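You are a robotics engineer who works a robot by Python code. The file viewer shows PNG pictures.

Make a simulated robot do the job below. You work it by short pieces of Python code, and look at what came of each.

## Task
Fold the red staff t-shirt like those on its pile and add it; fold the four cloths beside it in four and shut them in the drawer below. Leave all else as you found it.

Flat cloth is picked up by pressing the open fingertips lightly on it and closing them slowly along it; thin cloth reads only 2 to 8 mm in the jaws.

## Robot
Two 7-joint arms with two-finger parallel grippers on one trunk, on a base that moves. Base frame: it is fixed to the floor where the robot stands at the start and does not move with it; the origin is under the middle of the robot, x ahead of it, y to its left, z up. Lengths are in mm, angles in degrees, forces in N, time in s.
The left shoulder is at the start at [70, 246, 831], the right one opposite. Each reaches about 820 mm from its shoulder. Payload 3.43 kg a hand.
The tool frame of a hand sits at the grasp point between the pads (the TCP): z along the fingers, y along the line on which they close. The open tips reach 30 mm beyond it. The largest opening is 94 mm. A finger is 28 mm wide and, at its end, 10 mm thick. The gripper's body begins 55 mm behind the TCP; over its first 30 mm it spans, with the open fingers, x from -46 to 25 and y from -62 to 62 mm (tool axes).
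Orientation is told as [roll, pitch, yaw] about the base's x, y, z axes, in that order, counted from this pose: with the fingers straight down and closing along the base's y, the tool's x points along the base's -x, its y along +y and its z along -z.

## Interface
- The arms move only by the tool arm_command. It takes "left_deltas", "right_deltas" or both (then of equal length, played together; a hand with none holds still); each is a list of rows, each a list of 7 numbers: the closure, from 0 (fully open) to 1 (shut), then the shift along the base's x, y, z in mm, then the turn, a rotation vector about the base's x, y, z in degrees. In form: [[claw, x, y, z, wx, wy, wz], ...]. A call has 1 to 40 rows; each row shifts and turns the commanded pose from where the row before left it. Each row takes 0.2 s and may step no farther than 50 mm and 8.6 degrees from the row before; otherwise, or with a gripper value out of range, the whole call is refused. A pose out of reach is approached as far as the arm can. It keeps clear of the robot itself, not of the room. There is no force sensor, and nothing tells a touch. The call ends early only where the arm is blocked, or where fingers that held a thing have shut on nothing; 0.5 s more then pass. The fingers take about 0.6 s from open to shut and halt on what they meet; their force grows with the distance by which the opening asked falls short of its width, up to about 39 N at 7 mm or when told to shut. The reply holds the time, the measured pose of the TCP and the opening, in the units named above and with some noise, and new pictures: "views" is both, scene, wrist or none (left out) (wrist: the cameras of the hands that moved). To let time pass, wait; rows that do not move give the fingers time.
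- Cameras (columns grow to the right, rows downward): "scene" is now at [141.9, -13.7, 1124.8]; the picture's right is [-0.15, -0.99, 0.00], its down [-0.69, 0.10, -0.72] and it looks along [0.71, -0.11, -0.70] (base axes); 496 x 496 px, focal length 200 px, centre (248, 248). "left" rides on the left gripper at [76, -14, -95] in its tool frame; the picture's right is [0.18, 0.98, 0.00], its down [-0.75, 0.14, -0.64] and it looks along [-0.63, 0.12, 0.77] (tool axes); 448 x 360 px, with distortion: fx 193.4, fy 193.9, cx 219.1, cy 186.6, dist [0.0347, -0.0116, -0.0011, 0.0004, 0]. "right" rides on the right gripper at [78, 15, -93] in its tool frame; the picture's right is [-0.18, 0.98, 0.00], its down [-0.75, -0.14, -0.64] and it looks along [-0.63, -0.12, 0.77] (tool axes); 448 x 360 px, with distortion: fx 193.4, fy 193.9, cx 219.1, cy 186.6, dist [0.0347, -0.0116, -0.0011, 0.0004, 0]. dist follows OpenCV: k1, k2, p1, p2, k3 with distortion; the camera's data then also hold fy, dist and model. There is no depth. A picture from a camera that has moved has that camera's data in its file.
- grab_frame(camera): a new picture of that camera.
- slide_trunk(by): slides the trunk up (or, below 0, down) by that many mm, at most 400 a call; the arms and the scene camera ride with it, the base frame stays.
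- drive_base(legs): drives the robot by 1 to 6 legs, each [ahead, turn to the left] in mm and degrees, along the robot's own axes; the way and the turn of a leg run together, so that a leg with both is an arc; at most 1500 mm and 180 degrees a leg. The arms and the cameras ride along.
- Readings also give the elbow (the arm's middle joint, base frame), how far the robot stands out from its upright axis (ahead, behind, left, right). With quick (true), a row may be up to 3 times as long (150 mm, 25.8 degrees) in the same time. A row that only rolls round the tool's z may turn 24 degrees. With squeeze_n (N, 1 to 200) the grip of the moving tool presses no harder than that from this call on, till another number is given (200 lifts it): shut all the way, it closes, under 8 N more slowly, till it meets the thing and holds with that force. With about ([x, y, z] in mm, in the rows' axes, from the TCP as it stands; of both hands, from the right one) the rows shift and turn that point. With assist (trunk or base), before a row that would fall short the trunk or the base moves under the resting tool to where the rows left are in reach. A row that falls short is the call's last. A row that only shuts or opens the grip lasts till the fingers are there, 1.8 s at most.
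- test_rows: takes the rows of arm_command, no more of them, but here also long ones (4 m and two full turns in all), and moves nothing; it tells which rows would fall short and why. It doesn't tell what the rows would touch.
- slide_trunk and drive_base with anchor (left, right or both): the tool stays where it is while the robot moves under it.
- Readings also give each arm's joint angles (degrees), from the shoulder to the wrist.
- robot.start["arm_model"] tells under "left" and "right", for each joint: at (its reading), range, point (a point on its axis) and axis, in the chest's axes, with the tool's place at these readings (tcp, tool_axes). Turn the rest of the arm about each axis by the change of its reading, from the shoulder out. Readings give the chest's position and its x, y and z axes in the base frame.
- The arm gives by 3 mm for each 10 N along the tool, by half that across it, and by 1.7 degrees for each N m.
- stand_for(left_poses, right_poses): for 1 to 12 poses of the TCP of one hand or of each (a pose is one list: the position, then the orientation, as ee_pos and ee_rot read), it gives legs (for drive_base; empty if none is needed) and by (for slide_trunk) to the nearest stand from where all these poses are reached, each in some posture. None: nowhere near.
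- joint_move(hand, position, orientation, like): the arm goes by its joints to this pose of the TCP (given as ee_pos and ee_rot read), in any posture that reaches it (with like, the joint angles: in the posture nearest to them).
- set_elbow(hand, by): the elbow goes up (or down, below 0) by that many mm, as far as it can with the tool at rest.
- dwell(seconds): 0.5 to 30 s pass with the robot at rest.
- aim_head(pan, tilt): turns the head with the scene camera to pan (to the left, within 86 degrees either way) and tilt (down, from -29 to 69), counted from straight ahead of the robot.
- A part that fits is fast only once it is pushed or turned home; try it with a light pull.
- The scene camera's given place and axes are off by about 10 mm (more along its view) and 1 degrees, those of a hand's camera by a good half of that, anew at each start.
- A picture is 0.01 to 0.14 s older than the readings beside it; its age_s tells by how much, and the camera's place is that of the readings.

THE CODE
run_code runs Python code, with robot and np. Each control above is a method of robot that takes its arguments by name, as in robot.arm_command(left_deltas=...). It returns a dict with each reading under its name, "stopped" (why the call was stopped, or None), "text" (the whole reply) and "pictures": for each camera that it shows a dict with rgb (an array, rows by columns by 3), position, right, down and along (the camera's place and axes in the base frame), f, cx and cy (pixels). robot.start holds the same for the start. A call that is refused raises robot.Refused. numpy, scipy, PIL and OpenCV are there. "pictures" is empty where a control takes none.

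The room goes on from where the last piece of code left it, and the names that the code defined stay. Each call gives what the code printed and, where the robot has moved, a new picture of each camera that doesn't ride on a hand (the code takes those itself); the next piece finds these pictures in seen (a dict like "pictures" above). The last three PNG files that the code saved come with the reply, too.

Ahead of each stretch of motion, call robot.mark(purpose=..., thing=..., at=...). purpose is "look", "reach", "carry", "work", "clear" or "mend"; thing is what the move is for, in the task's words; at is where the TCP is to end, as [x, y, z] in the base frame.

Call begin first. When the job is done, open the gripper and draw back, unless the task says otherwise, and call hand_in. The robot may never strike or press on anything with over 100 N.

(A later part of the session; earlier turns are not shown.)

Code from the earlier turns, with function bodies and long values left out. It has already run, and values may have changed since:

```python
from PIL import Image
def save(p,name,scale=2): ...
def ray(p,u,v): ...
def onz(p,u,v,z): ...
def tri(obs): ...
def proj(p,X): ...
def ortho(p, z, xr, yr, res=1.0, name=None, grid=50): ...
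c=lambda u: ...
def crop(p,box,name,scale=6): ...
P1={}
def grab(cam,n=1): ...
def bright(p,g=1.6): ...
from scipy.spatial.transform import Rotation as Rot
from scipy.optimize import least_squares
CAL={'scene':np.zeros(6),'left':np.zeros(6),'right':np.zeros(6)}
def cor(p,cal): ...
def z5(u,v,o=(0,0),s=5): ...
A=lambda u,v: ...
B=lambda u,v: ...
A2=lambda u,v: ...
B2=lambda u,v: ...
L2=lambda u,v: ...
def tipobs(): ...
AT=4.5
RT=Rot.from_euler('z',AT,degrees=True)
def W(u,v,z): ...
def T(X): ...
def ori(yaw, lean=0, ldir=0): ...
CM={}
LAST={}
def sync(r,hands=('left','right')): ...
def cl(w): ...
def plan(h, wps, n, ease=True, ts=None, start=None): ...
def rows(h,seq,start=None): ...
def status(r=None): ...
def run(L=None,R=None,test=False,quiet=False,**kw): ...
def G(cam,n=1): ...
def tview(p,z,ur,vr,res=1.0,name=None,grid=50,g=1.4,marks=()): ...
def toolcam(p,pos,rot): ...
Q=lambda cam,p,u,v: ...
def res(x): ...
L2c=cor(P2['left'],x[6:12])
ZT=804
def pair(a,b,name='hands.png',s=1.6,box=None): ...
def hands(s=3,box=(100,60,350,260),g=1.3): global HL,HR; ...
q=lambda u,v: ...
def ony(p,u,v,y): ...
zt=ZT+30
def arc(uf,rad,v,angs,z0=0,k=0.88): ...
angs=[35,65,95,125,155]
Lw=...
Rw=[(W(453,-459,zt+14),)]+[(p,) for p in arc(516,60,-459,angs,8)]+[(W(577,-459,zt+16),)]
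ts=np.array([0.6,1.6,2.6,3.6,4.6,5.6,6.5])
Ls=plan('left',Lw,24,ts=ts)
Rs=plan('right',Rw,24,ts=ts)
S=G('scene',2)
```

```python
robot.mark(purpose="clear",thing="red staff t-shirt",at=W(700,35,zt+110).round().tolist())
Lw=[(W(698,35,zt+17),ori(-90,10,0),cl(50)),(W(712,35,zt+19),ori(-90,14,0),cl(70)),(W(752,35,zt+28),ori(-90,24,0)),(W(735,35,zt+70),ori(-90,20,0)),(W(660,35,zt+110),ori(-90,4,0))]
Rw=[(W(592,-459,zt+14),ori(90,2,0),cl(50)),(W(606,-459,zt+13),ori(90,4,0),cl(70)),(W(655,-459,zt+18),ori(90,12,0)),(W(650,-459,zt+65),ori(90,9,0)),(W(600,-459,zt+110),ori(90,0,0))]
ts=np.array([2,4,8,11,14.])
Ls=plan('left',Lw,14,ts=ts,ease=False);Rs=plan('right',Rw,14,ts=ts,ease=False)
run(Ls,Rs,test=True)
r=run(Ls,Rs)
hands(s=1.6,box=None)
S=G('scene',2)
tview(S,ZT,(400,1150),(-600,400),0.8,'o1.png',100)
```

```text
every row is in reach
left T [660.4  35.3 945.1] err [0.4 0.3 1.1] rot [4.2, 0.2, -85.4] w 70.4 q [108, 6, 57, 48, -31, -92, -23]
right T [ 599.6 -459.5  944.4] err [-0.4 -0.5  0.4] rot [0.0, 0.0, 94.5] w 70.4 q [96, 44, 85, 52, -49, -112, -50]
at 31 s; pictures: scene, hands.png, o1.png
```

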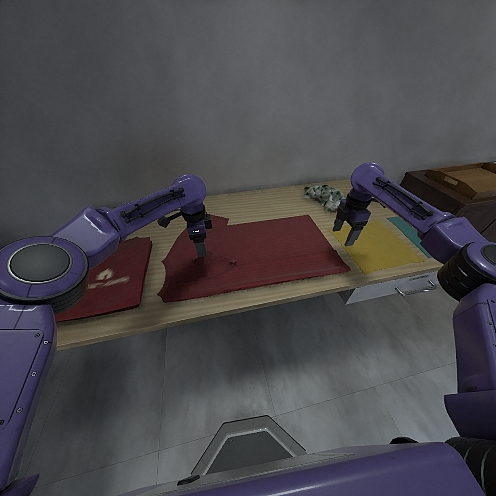

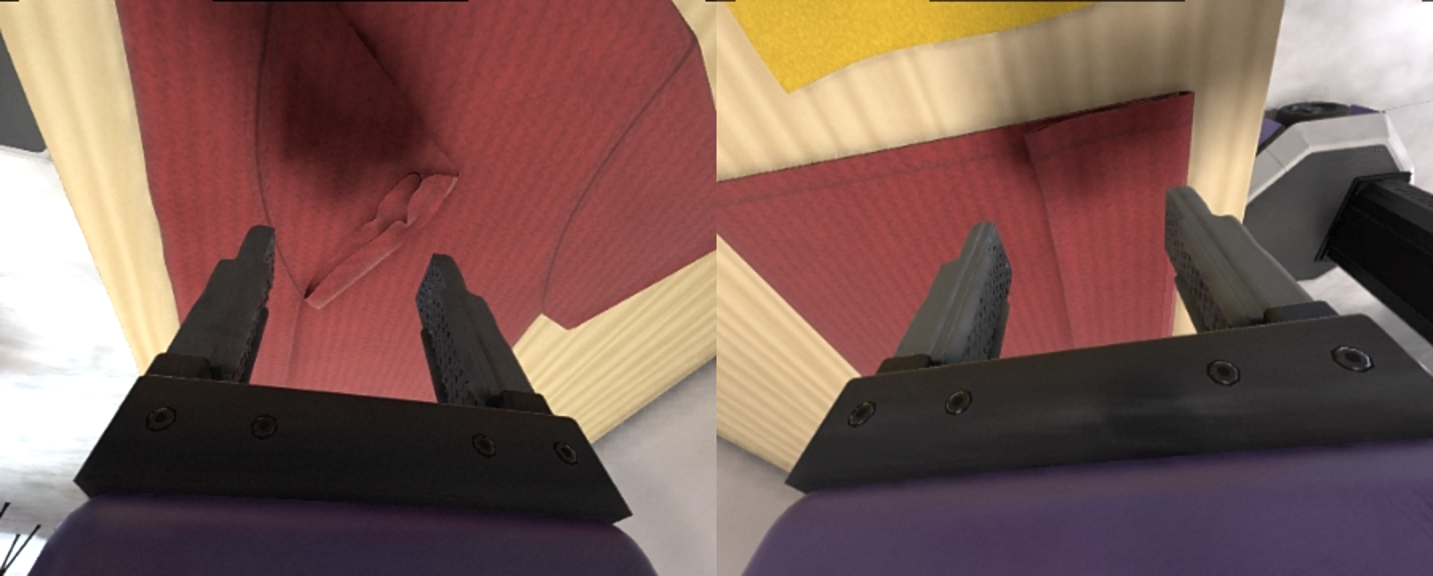

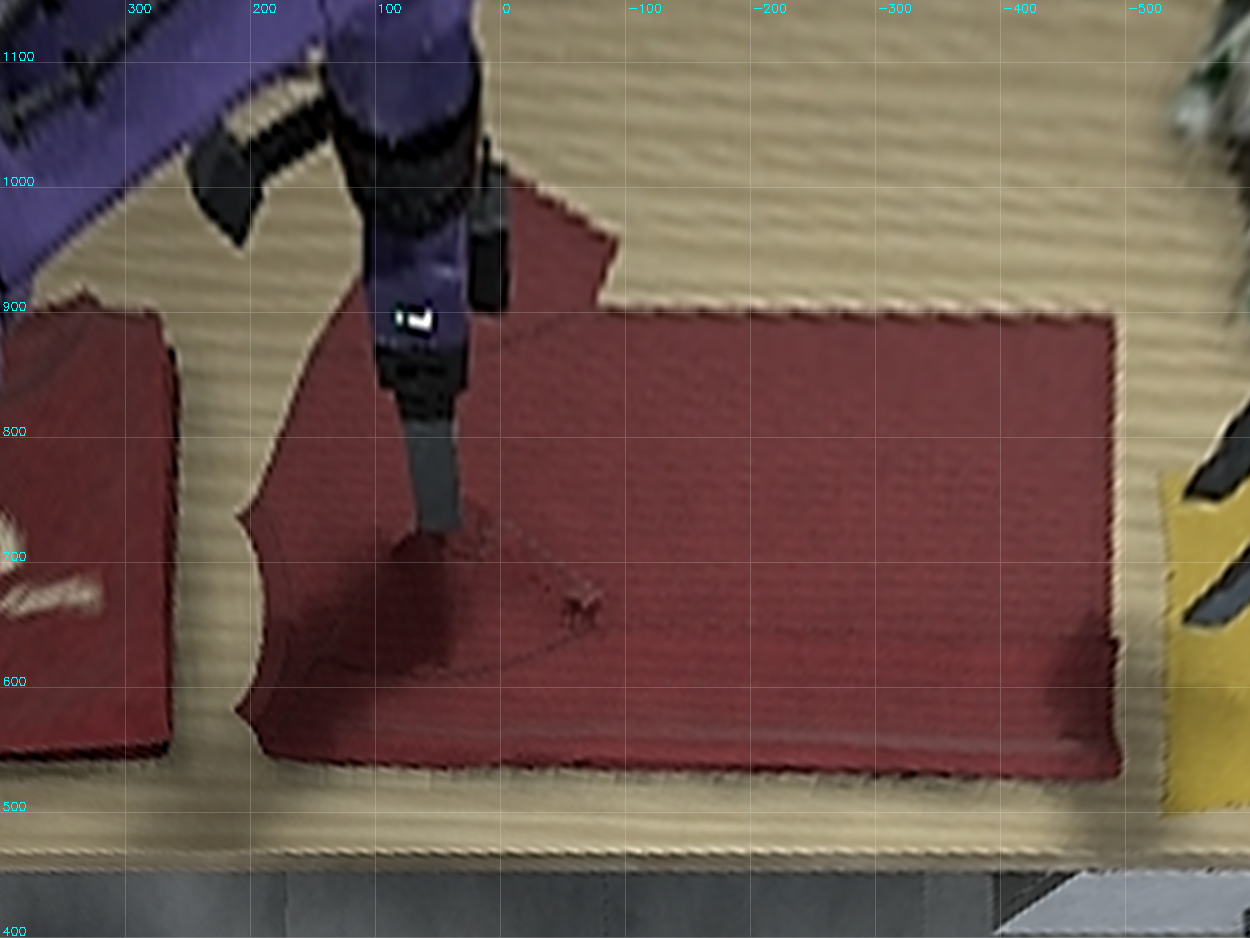

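```python
def probe(h,pts,o=None,w=None):
    seq=[[np.array(p,float),o or CM[h][1],CM[h][2] if w is None else w] for p in pts]
    return robot.test_rows(**{h+'_deltas':rows(h,seq)})['text']
for z in (900,750,600,500,420):
    pts=[(350,-150,900),(350,-50,z)]+[(x,-50,z) for x in range(300,-41,-20)]
    t=probe('right',pts)
    print(z,t[:600]);print()
```

```text
900 right hand would fall short: row 7, 8, 9, 10, 11, 12, 13, 14, 15, 16, 17, 18, 19, 20 (row 7: joint 4 at its end (1 is at the shoulder); short by 10.0 mm and 0.0 degrees; no clear posture reaches the last pose from here; it does with the base 200.0 mm ahead and 0.0 to the left; with assist the robot looks for a place from which the rows are in reach)

750 right hand would fall short: row 10, 11, 12, 13, 14, 15, 16, 17, 18, 19, 20 (row 10: the arm would meet the robot's body; short by 23.0 mm and 0.0 degrees; no clear posture reaches the last pose from here; it does with the base -100.0 mm ahead and 0.0 to the left and the trunk moved by 150.0; with assist the robot looks for a place from which the rows are in reach)

600 right hand would fall short: row 19, 20 (row 19: the arm would meet the robot's body; short by 16.0 mm and 0.0 degrees; no clear posture reaches the last pose from here; it does with the base -100.0 mm ahead and 0.0 to the left; with assist the robot looks for a place from which the rows are in reach)

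500 right hand would fall short: row 19, 20 (row 19: the arm would meet the robot's body; short by 16.0 mm and 0.0 degrees; no clear posture reaches the last pose from here; it does with the base -100.0 mm ahead and 0.0 to the left; with assist the robot looks for a place from which the rows are in reach)

420 right hand would fall short: row 19, 20 (row 19: the arm would meet the robot's body; short by 16.0 mm and 0.0 degrees; no clear posture reaches the last pose from here; it does with the base -100.0 mm ahead and 0.0 to the left; with assist the robot looks for a place from which the rows are in reach)
at 31 s; pictures: scene
```

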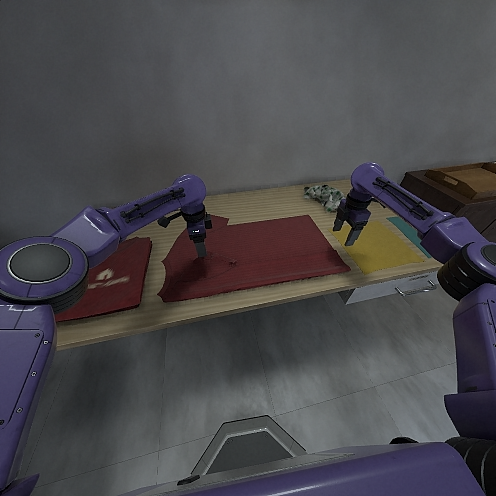

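```python
def rpose():
    x,y,h=LAST['robot x, y, heading'];p=T([x,y,0]);return np.array([p[0],p[1],h-AT])
def simlegs(legs,p=None):
    p=np.array(rpose() if p is None else p,float)
    for d,a in legs:
        th=np.radians(p[2]);da=np.radians(a)
        c=d if abs(da)<1e-6 else 2*d/da*np.sin(da/2)
        p=p+[c*np.cos(th+da/2),c*np.sin(th+da/2),a]
    return p
def scurve(goal,d1=60,d3=60,a0=-30,m0=200):
    p0=rpose()
    f=lambda z:[[d1,z[0]],[z[1],0],[d3,goal[2]-p0[2]-z[0]]]
    s=least_squares(lambda z:(simlegs(f(z))-goal)[:2],[a0,m0]);return [[round(float(a),1),round(float(b),1)] for a,b in f(s.x)]
def drive(legs,**kw):
    r=robot.drive_base(legs=legs,**kw);sync(r);print(r['stopped'],'robot',rpose().round(1));status(r);return r
legs=scurve([318,-200,0]);print(legs,simlegs(legs))
robot.mark(purpose="reach",thing="red staff t-shirt: far sleeve and hem corner",at=W(980,32,zt).round().tolist())
r=drive(legs)
S=G('scene',2)
tview(S,ZT,(400,1250),(-800,400),1.0,'o1.png',100)
hands(s=1.6,box=None)
```

```text
[[60.0, -33.3], [258.9, 0.0], [60.0, 37.9]] [ 318.03300284 -199.93844595    0.        ]
None robot [ 314.6 -201.3    0.6]
left T [ 970.2 -106.6  945.8] err [0. 0. 0.] rot [4.1, 0.2, -80.4] w 70.4 q [108, 6, 57, 48, -31, -92, -23]
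right T [ 953.9 -604.3  944.2] err [0. 0. 0.] rot [0.0, -0.1, 99.5] w 70.4 q [96, 44, 84, 51, -49, -112, -51]
at 37 s; pictures: scene, o1.png, hands.png
```

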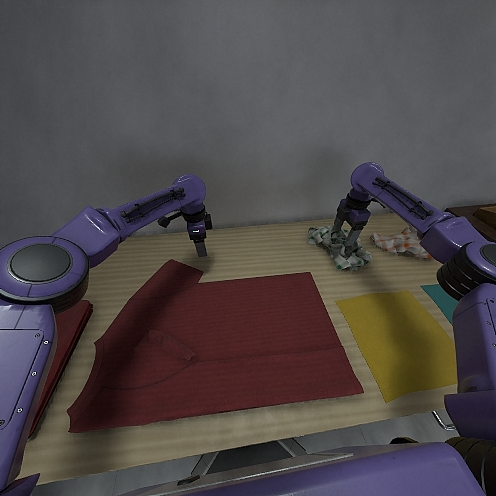

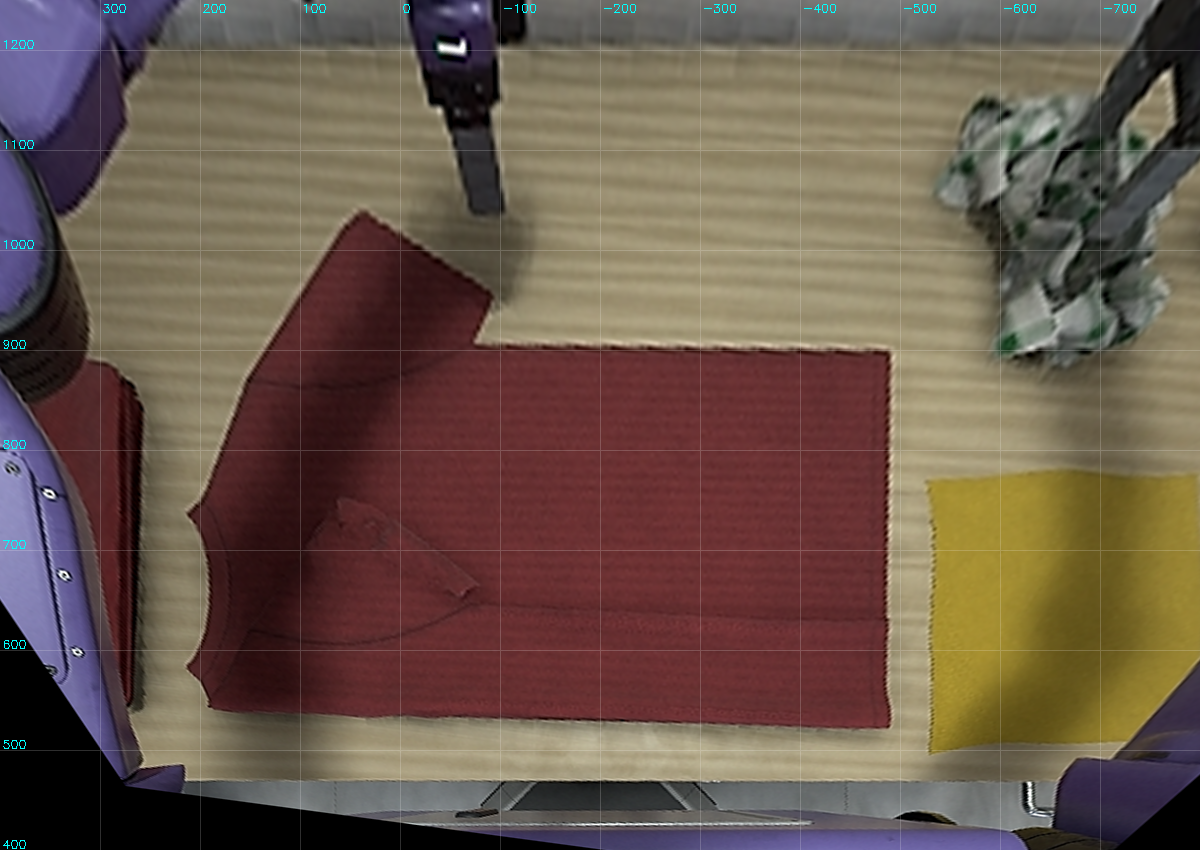

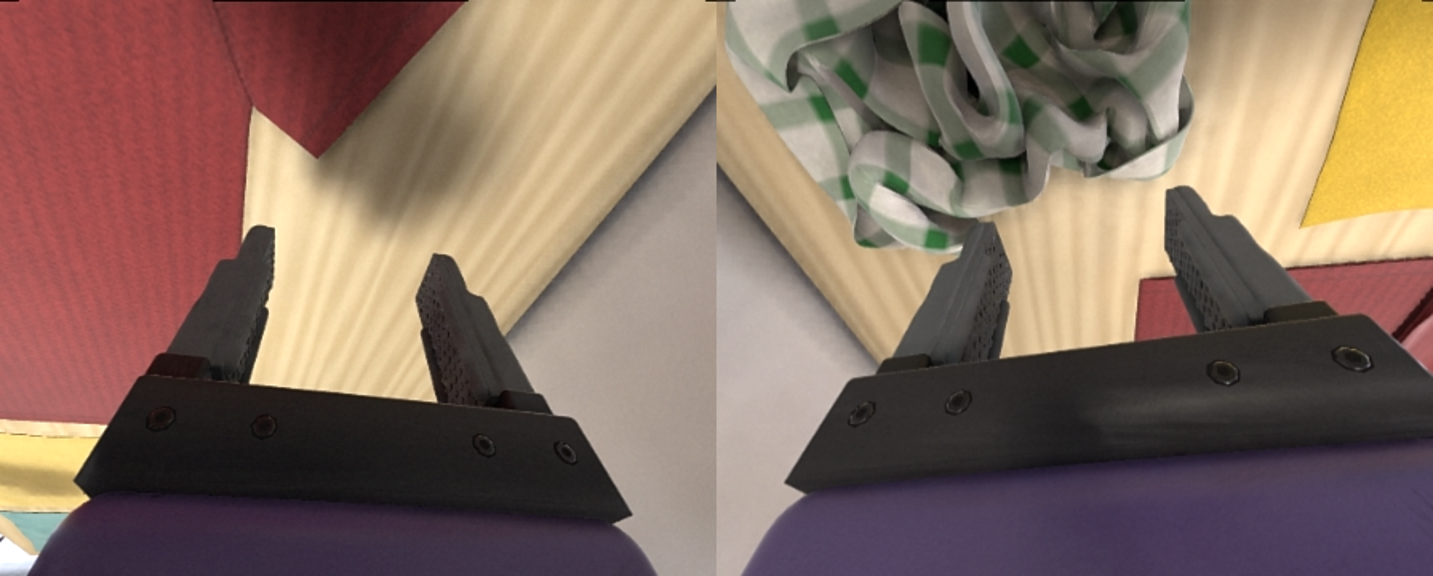

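```python
def pinch(L=None,R=None,n=5,**kw):
    # L,R: shift (table u,v) made while the fingers close
    a={}
    for h,k,s in(('left','L',L),('right','R',R)):
        if s is not None:
            p=CM[h][0]+W(s[0],s[1],0)
            a[k]=plan(h,[(p,None,cl(3))],n,ease=False);a[k]+=[[p+np.array([0,0,.05]),a[k][-1][1],1.0]]*2
    return run(**a,**kw)
Ls=plan('left',[(W(984,25,zt+45),ori(-90),cl(46)),(W(984,33,zt+4),)],10)
Rs=plan('right',[(W(872,-470,zt+45),ori(90),cl(46)),(W(869,-463,zt+4),)],10)
run(Ls,Rs,test=True)
r=run(Ls,Rs)
r=run(plan('left',[(W(984,33,831.3),)],2),plan('right',[(W(869,-463,830.5),)],2))
hands()
```

```text
every row is in reach
left T [984.6  33.6 837.5] err [ 0.6  0.6 -0.5] rot [0.1, -0.2, -85.6] w 46.4 q [96, 17, 55, 42, -35, -87, -47]
right T [ 868.9 -462.4  838. ] err [-0.1  0.6  0. ] rot [-0.1, 0.2, 94.4] w 47.4 q [92, 50, 76, 90, -62, -93, -23]
left T [984.4  33.5 832.7] err [0.4 0.5 1.4] rot [0.3, -0.3, -85.6] w 46.4 q [95, 16, 55, 41, -36, -86, -47]
right T [ 868.9 -462.2  832.3] err [-0.1  0.8  1.8] rot [0.0, 0.2, 94.4] w 44.8 q [90, 50, 78, 89, -62, -93, -23]
at 40 s; pictures: scene, hands.png
```

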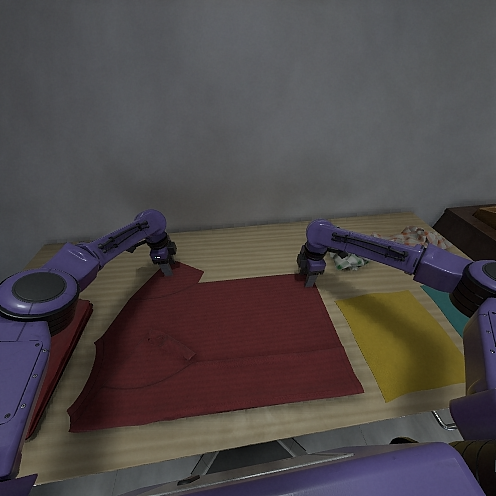

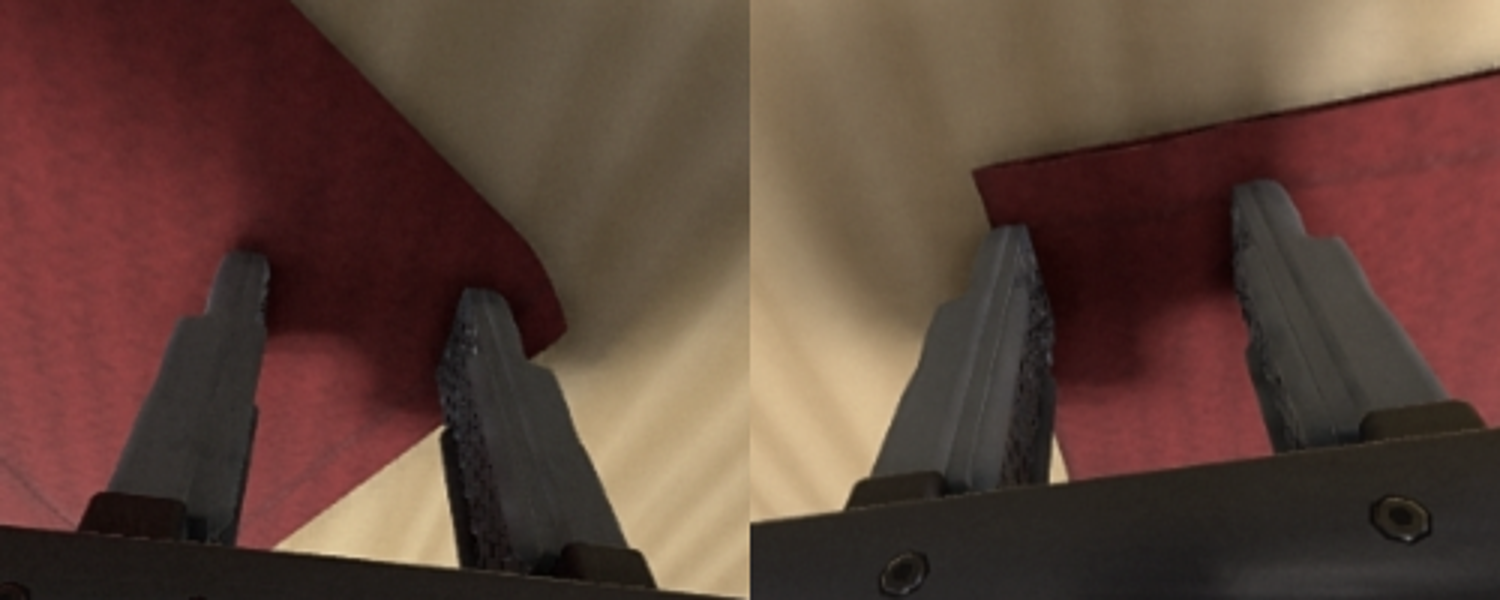

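```python
r=pinch((-20,0),(-20,0),n=8)
hands()
print(LAST['clock'])
if min(LAST['left_width'],LAST['right_width'])>2.5:
    robot.mark(purpose="work",thing="red staff t-shirt: fold the far side in",at=W(657,33,zt+20).round().tolist())
    angs=[160,135,105,75,45,22]
    Lw=[(p,) for p in arc(810,156,33,angs,2)]+[(W(657,33,zt+20),)]
    Rw=[(p,) for p in arc(794,56,-463,angs,7)]+[(W(740,-463,zt+16),)]
    ts=np.array([0.8,1.7,2.7,3.7,4.7,5.5,6.1])
    Ls=plan('left',Lw,20,ts=ts);Rs=plan('right',Rw,20,ts=ts)
    r=run(Ls,Rs)
    hands(s=1.6,box=None)
    S=G('scene',2)
    tview(S,ZT,(400,1150),(-600,400),0.8,'o1.png',100)
```

```text
left T [964.7  33.5 832.8] err [0.7 0.5 1.5] rot [0.1, 0.1, -85.6] w 3.5 q [99, 21, 53, 52, -38, -82, -44]
right T [ 849.  -461.8  832.6] err [-0.   1.2  2.1] rot [-0.4, 0.1, 94.6] w 3.5 q [91, 54, 77, 95, -64, -92, -21]
42.9
left T [657.   33.2 853.6] err [ 0.   0.2 -0.4] rot [0.0, 0.1, -85.6] w 3.5 q [131, 64, 35, 139, -68, -78, -2]
right T [ 740.3 -461.8  850. ] err [0.3 1.2 0. ] rot [0.2, 0.0, 94.5] w 3.5 q [95, 70, 74, 122, -66, -95, -9]
at 48 s; pictures: scene, hands.png, o1.png
```

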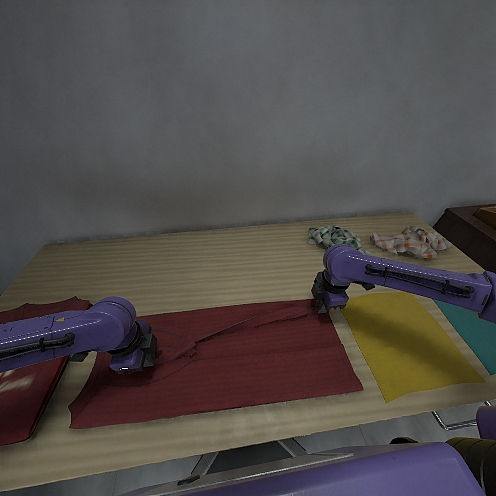

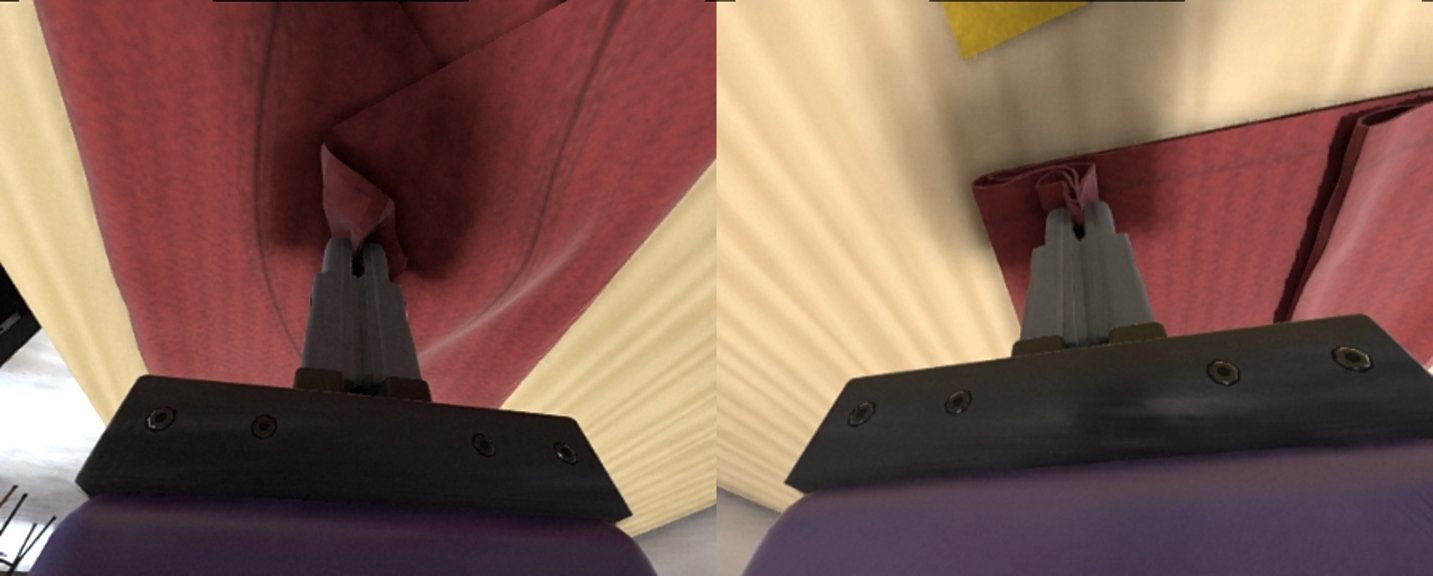

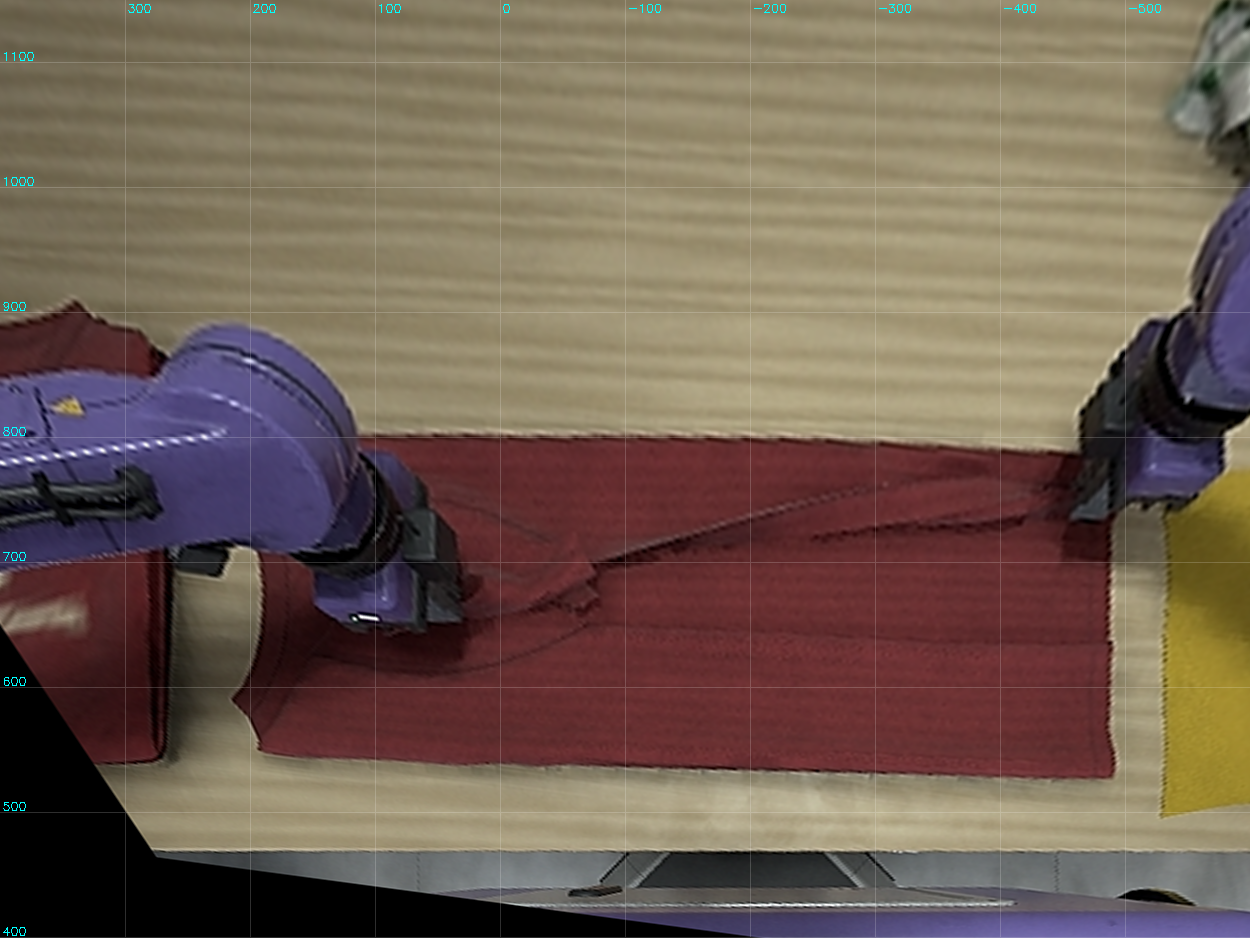

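```python
robot.mark(purpose="clear",thing="red staff t-shirt",at=W(700,35,zt+120).round().tolist())
Lw=[(W(643,33,zt+19),ori(-90,4,180),cl(50)),(W(629,33,zt+19),ori(-90,8,180),cl(70)),(W(588,33,zt+24),ori(-90,18,180)),(W(610,33,zt+75),ori(-90,14,180)),(W(700,30,zt+120),ori(-90,0,0))]
Rw=[(W(726,-463,zt+14),ori(90,2,180),cl(50)),(W(712,-463,zt+14),ori(90,4,180),cl(70)),(W(664,-463,zt+19),ori(90,10,180)),(W(668,-463,zt+70),ori(90,8,180)),(W(710,-463,zt+120),ori(90,0,0))]
ts=np.array([2,4,8,11,14.])
Ls=plan('left',Lw,14,ts=ts,ease=False);Rs=plan('right',Rw,14,ts=ts,ease=False)
t=run(Ls,Rs,test=True)
if 'every row' in t['text']:
    r=run(Ls,Rs)
    hands(s=1.6,box=None)
    S=G('scene',2)
    tview(S,ZT,(400,1150),(-600,400),0.8,'o1.png',100)
```

```text
every row is in reach
left T [700.5  30.5 954.2] err [0.5 0.5 0.2] rot [0.1, 0.0, -85.6] w 69.8 q [143, 60, 42, 130, -44, -90, -6]
right T [ 710.  -462.3  954.8] err [0.  0.7 0.8] rot [0.2, 0.1, 94.6] w 70.4 q [107, 75, 80, 129, -45, -113, 1]
at 51 s; pictures: scene, hands.png, o1.png
```

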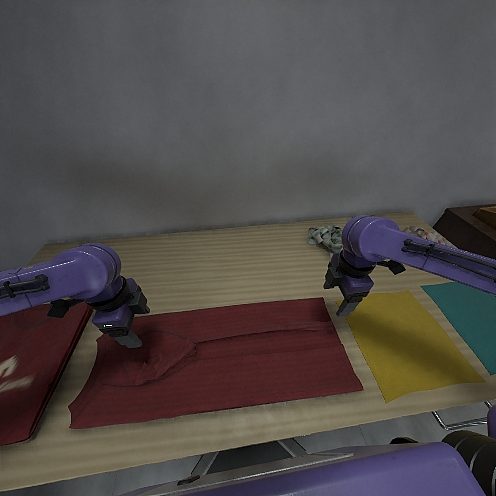

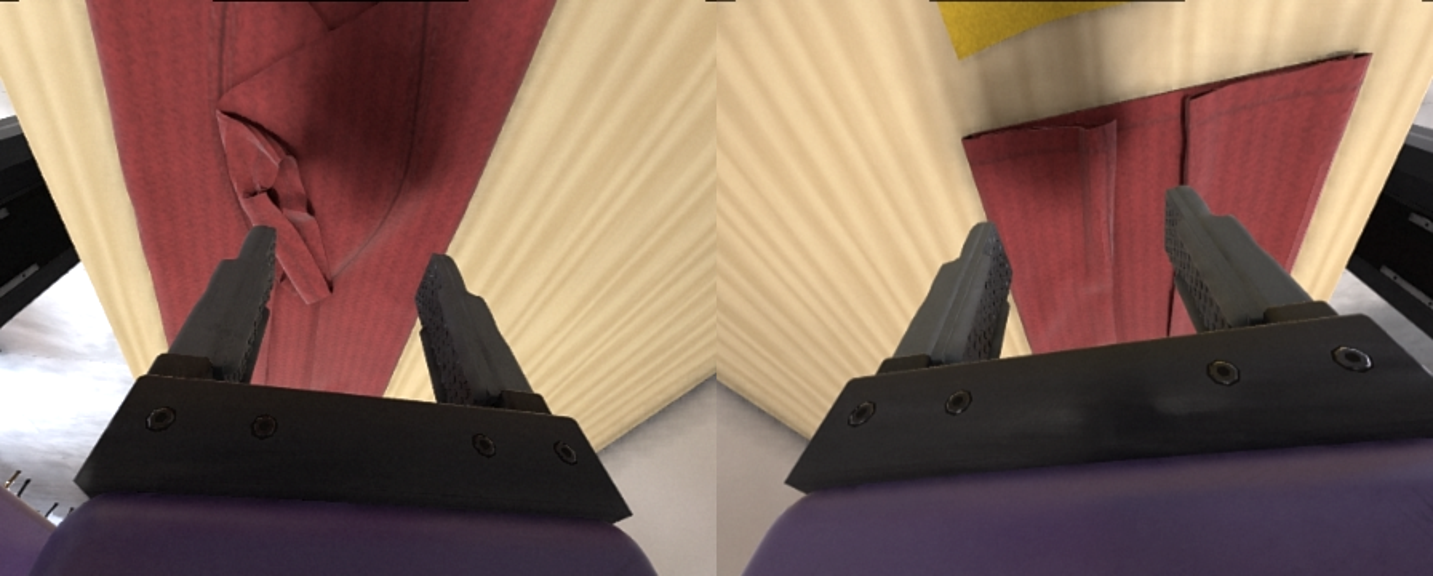

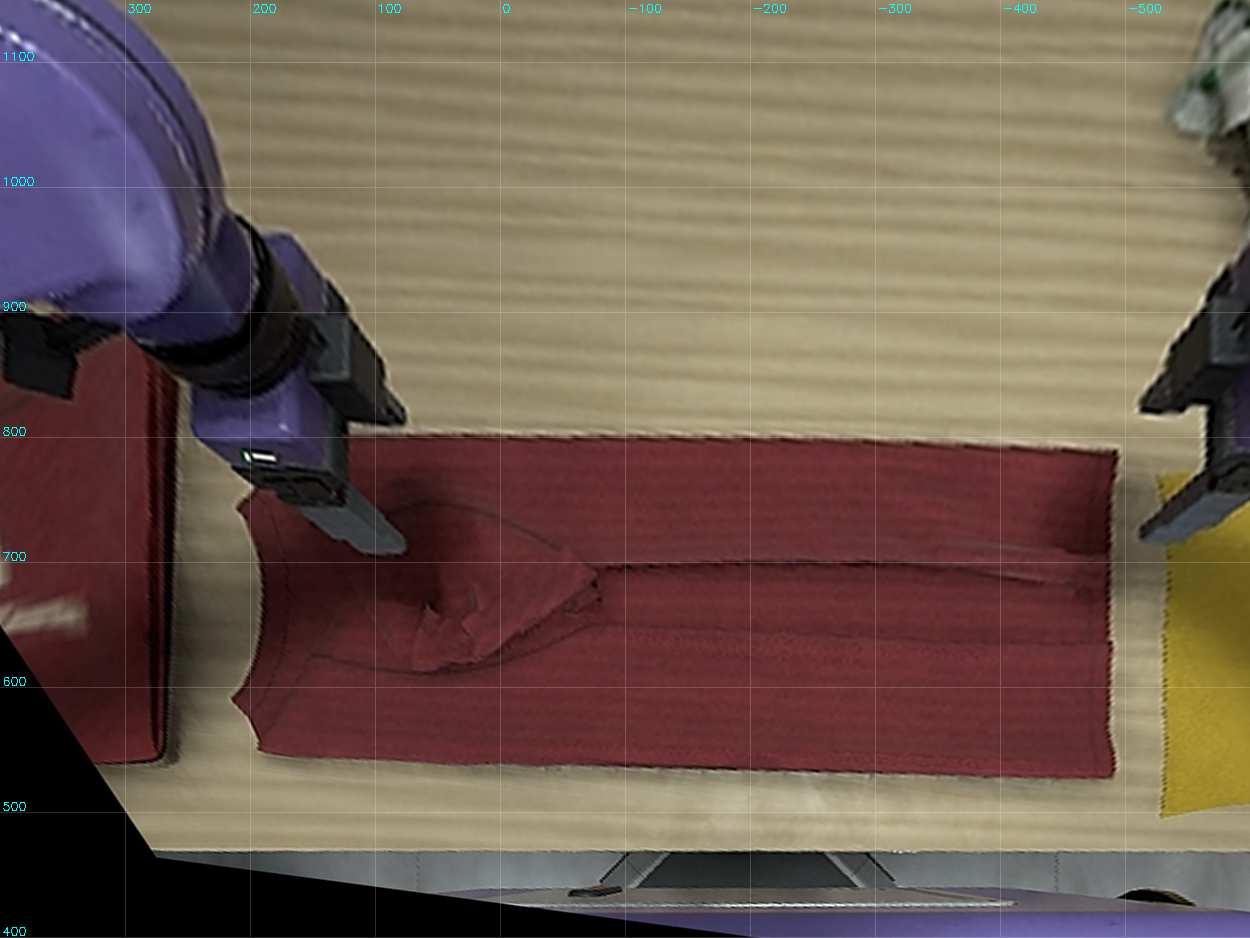

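```python
HL=G('left',3)
crop(bright(HL,1.4),(100,40,260,210),'c1.png',6)
S=G('scene',3)
crop(bright(S,1.9),(90,310,220,410),'c2.png',9)
```

```text
at 51 s; pictures: c1.png, c2.png
```

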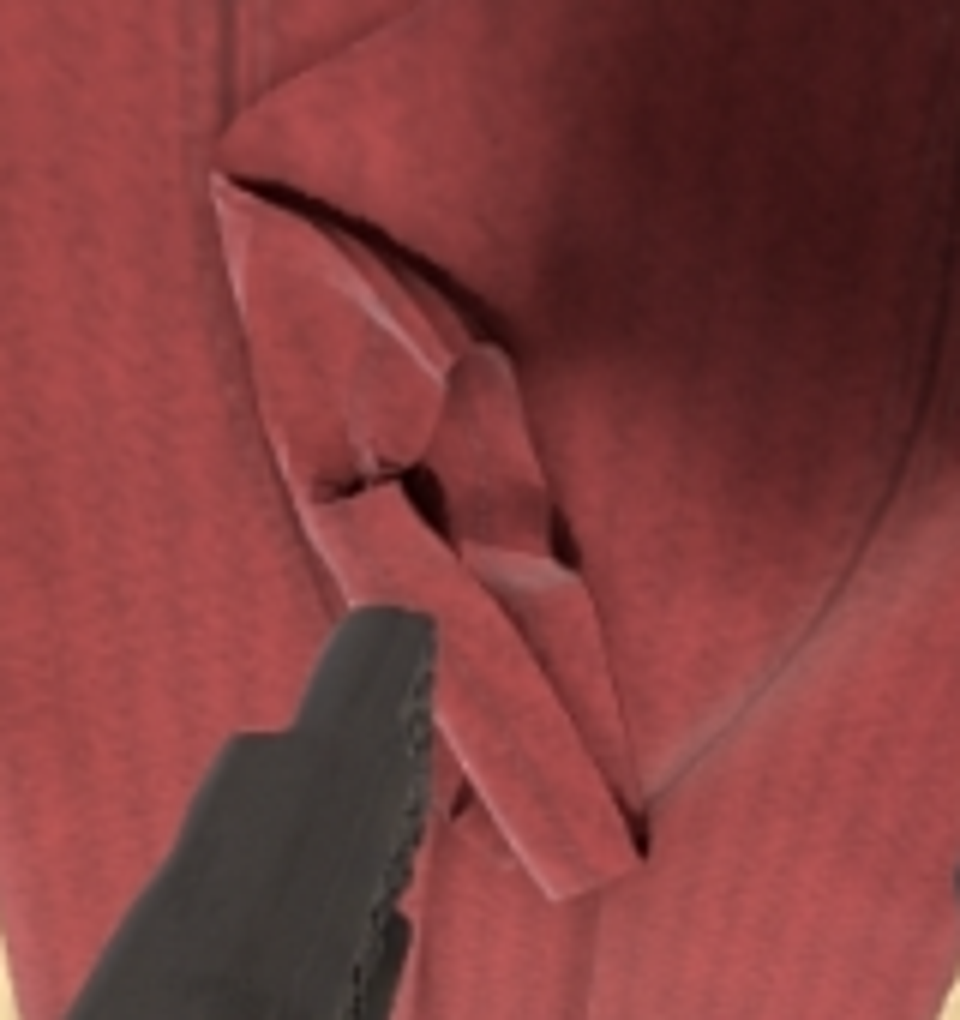

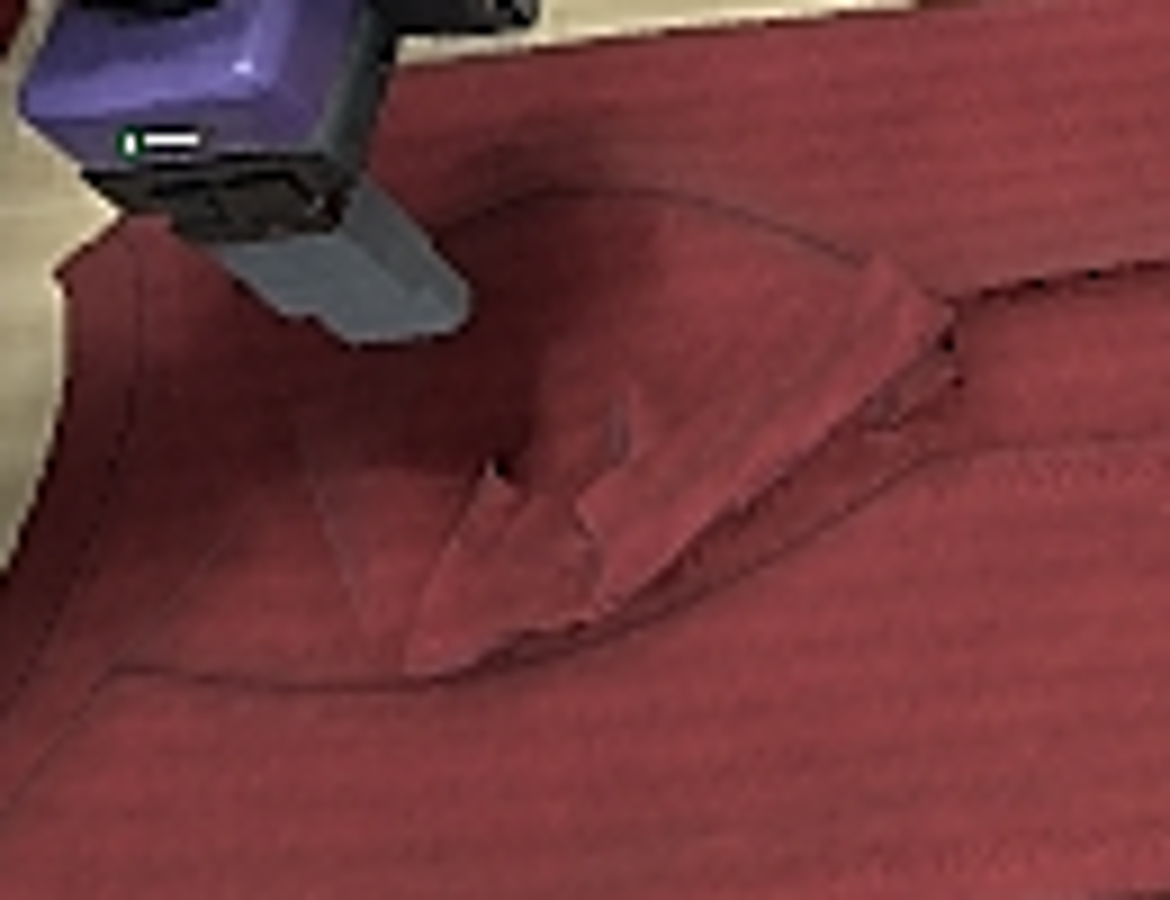

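```python
def frame(p):  # table-frame robot pose -> (Rot, pos) in base frame
    return Rot.from_euler('z',p[2]+AT,degrees=True),W(p[0],p[1],0)
def tonow(seq,p):
    Ra,ta=frame(p);Rb,tb=frame(rpose());D=Rb*Ra.inv()
    return [[D.apply(q-ta)+tb,D*S,c] for q,S,c in seq]
def fromnow(pose,p):
    Ra,ta=frame(rpose());Rb,tb=frame(p);D=Rb*Ra.inv()
    return [D.apply(pose[0]-ta)+tb,D*pose[1],pose[2]]
def moved(pose,pa,pb):
    Ra,ta=frame(pa);Rb,tb=frame(pb);D=Rb*Ra.inv()
    return [D.apply(pose[0]-ta)+tb,D*pose[1],pose[2]]
def ori2(yaw,l1,d1,l2,d2):
    ax=lambda d:np.array([np.sin(np.radians(d)),-np.cos(np.radians(d)),0])
    return RT*Rot.from_rotvec(np.radians(l1)*ax(d1))*Rot.from_rotvec(np.radians(l2)*ax(d2))*Rot.from_euler('z',yaw,degrees=True)
pa=[316,-10,-90];pb=[316,390,-90]
for lean in (20,26):
    L1=plan('left',[(W(758,-460,zt+40),ori(180),cl(46)),(W(758,-460,zt),),(W(760,-360,zt+190),)],10,start=fromnow(CM['left'],pa))
    R1=plan('right',[(W(555,-460,zt+40),ori(0,lean,0),cl(46)),(W(555,-460,zt),),(W(557,-360,zt+190),)],10,start=fromnow(CM['right'],pa))
    L2=plan('left',[(W(772,140,zt+20),),(W(772,195,zt+30),ori(180,12,90)),(W(768,-140,zt+60),ori(180)),(W(768,-140,zt),)],12,start=moved(L1[-1],pa,pb))
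    R2=plan('right',[(W(569,140,zt+20),),(W(569,195,zt+30),ori2(0,lean,0,12,90)),(W(565,-140,zt+60),ori(0,lean+8,0)),(W(565,-140,zt),)],12,start=moved(R1[-1],pa,pb))
    t=run(tonow(L1,pa)+tonow(L2,pb),tonow(R1,pa)+tonow(R2,pb),test=True)
S1=cor(P1['scene'],CAL['scene'])
print('skirting',[T(onz(S1,*z5(a,b,(0,180)),0)).round() for a,b in[(150,660),(60,830),(10,940)]])
```

```text
right hand would fall short: row 22 (row 22: the arm would meet the robot's body; short by 34.0 mm and 0.0 degrees; the last pose is in reach with the trunk moved by -50.0 mm; with assist the robot looks for a place from which the rows are in reach)
every row is in reach
skirting [array([1230., 1444.,    0.]), array([ 975., 1429.,    0.]), array([ 837., 1412.,    0.])]
at 51 s; pictures: scene
```

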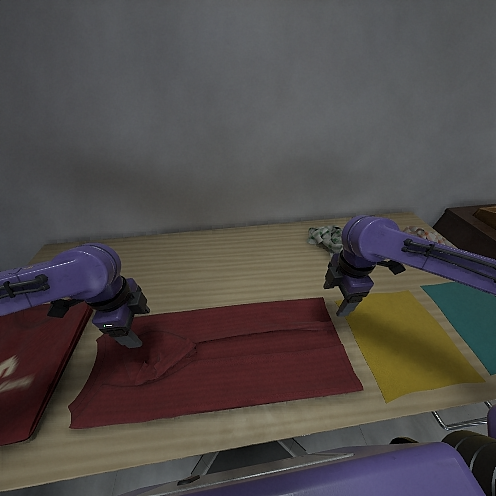

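```python
robot.mark(purpose="reach",thing="red staff t-shirt: hem corners",at=W(758,-460,zt).round().tolist())
p=rpose()
r=drive([[0,round(-90-p[2],1)],[round(p[1]+10,1),0]])
S=G('scene',2)
tview(S,ZT,(300,1250),(-1200,0),1.0,'o1.png',100)
```

```text
None robot [318.1  -4.7 -90.4]
left T [ 540.9 -396.2  953.4] err [0. 0. 0.] rot [0.1, 0.0, -176.3] w 69.8 q [143, 60, 42, 130, -45, -90, -6]
right T [  48.  -399.   954.3] err [0. 0. 0.] rot [0.2, 0.0, 3.8] w 70.4 q [107, 75, 80, 129, -45, -113, 1]
at 57 s; pictures: scene, o1.png
```

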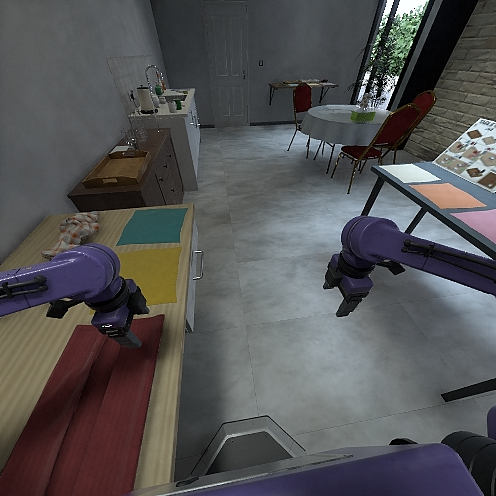

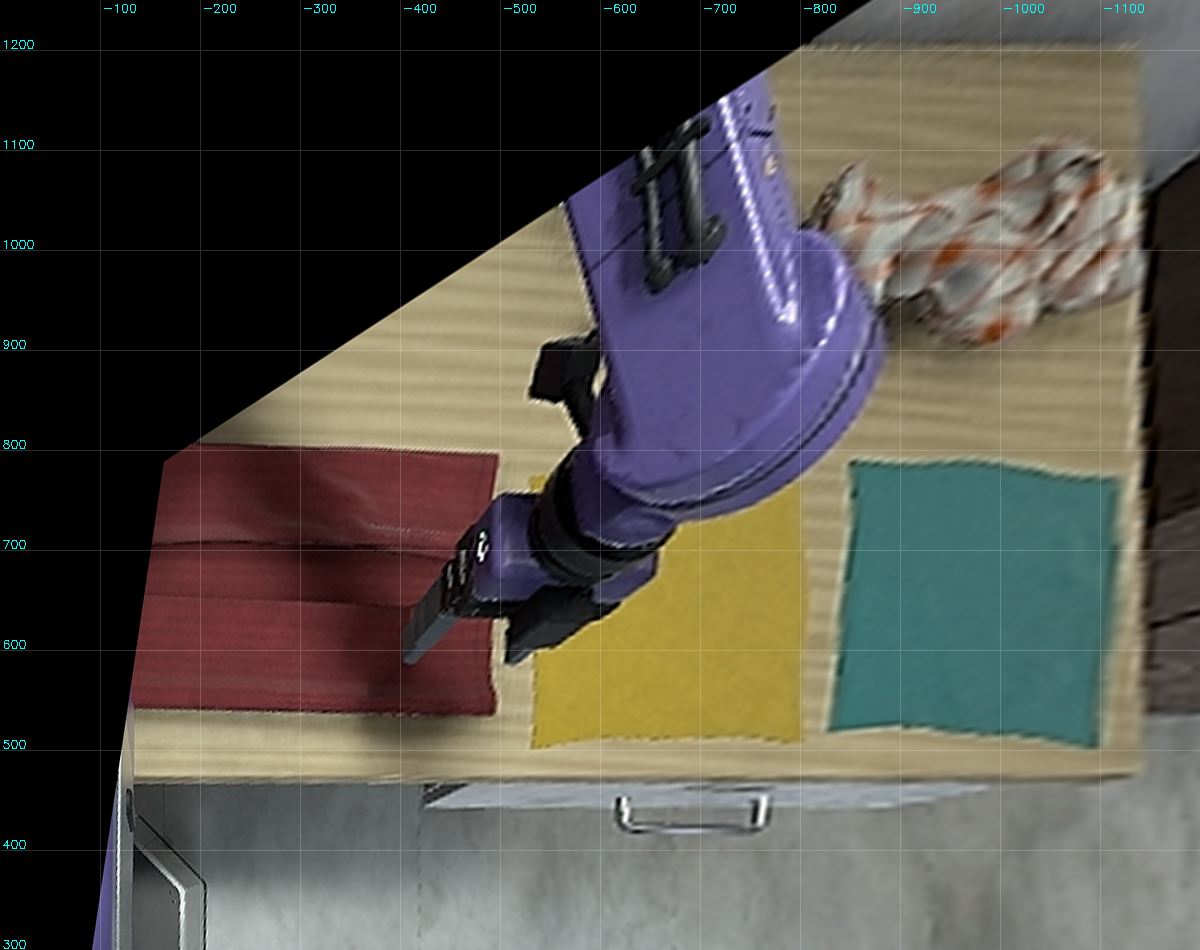

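```python
Ls=plan('left',[(W(700,-450,zt+90),),(W(757,-460,zt+25),ori(180),cl(50))],15)
Rs=plan('right',[(W(440,-450,zt+110),ori(0,20,0)),(W(560,-460,zt+28),ori(0,27,0),cl(50))],17)
t=run(Ls,Rs,test=True)
if 'every row' in t['text']:
    r=run(Ls,Rs)
    hands(s=1.6,box=None)
    a=tview(HL,ZT+5,(620,870),(-600,-350),0.4,g=1.2);b=tview(HR,ZT+5,(450,700),(-600,-350),0.4,g=1.2)
    Image.fromarray(np.hstack([a,b])).save('o1.png')
```

```text
every row is in reach
left T [ 757.5 -459.8  859.5] err [0.5 0.2 0.5] rot [-0.1, 0.1, -175.8] w 50.2 q [135, 80, 32, 104, -59, -90, -43]
right T [ 561.  -459.3  862.8] err [1.  0.7 0.8] rot [0.1, -26.7, 4.7] w 50.6 q [83, -12, 86, 64, -69, -70, 3]
at 61 s; pictures: scene, hands.png, o1.png
```

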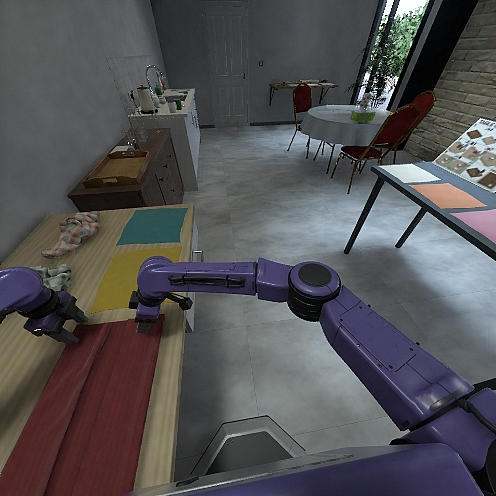

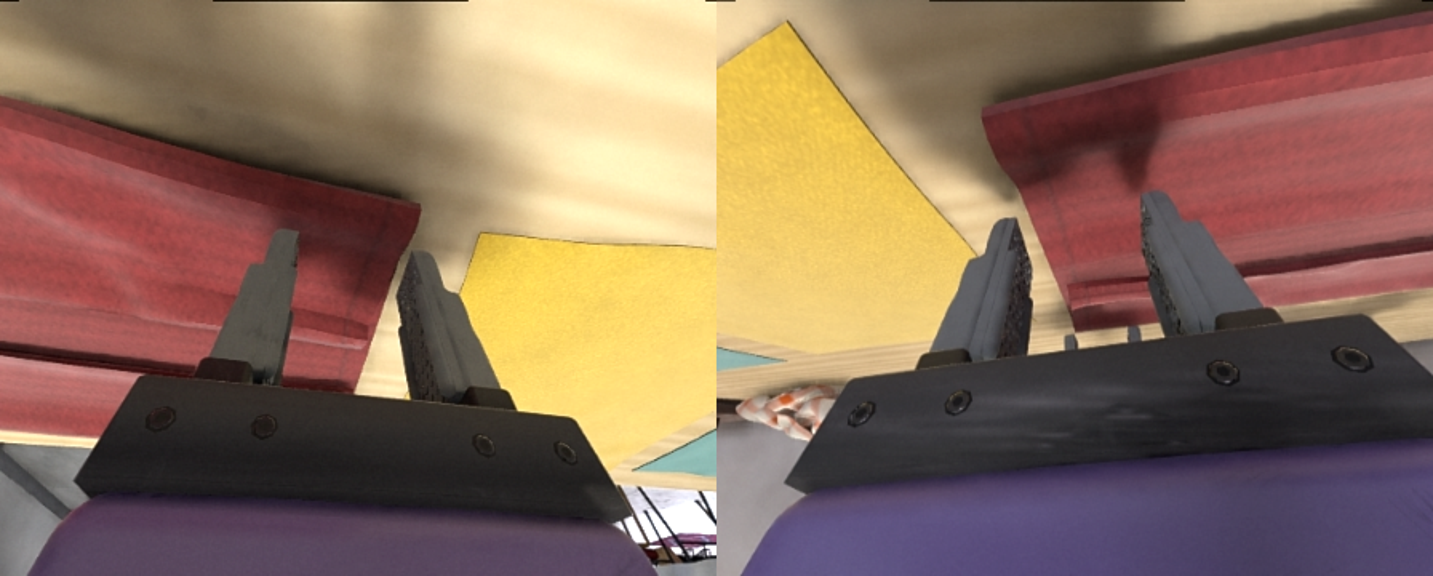

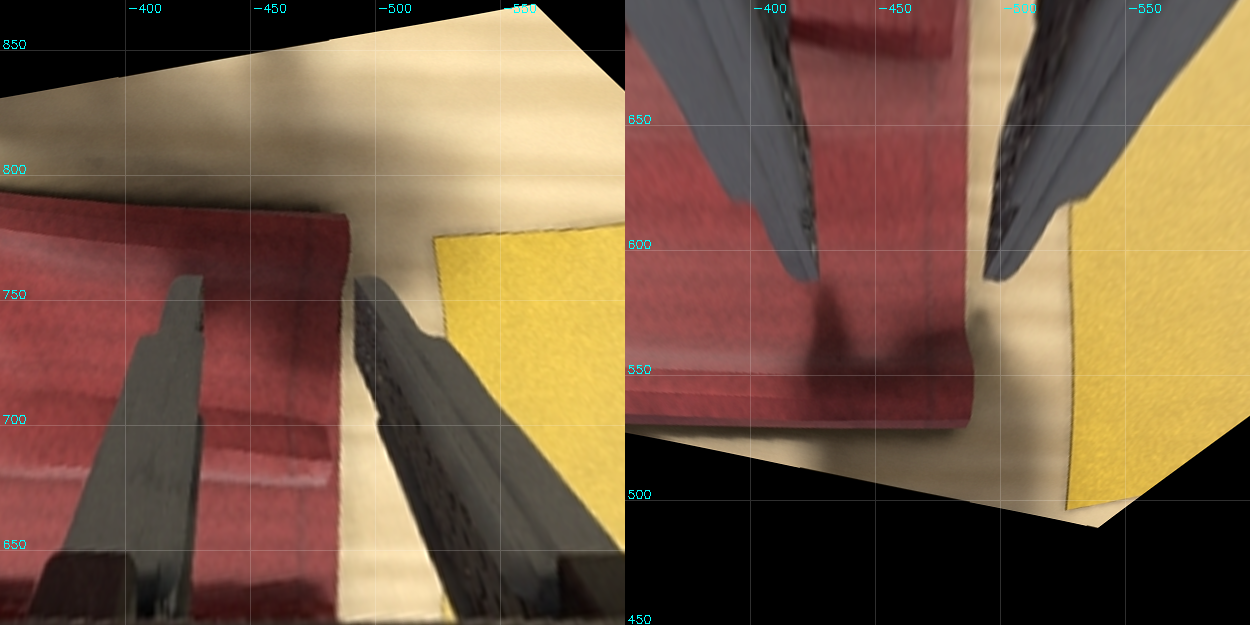

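```python
r=run(plan('left',[(W(755,-455,839),),(W(755,-455,832.5),)],5,ts=np.array([3,5.]),ease=False),plan('right',[(W(557,-455,841),),(W(557,-455,834.3),)],5,ts=np.array([3,5.]),ease=False))
hands()
```

```text
left T [ 755.  -454.2  835.3] err [-0.   0.8  2.8] rot [0.1, 0.2, -175.7] w 50.2 q [132, 80, 31, 105, -63, -85, -44]
right T [ 557.  -453.8  837.2] err [0.  1.2 2.9] rot [-0.5, -27.0, 4.8] w 49.3 q [81, -11, 84, 65, -72, -66, 3]
at 63 s; pictures: scene, hands.png
```

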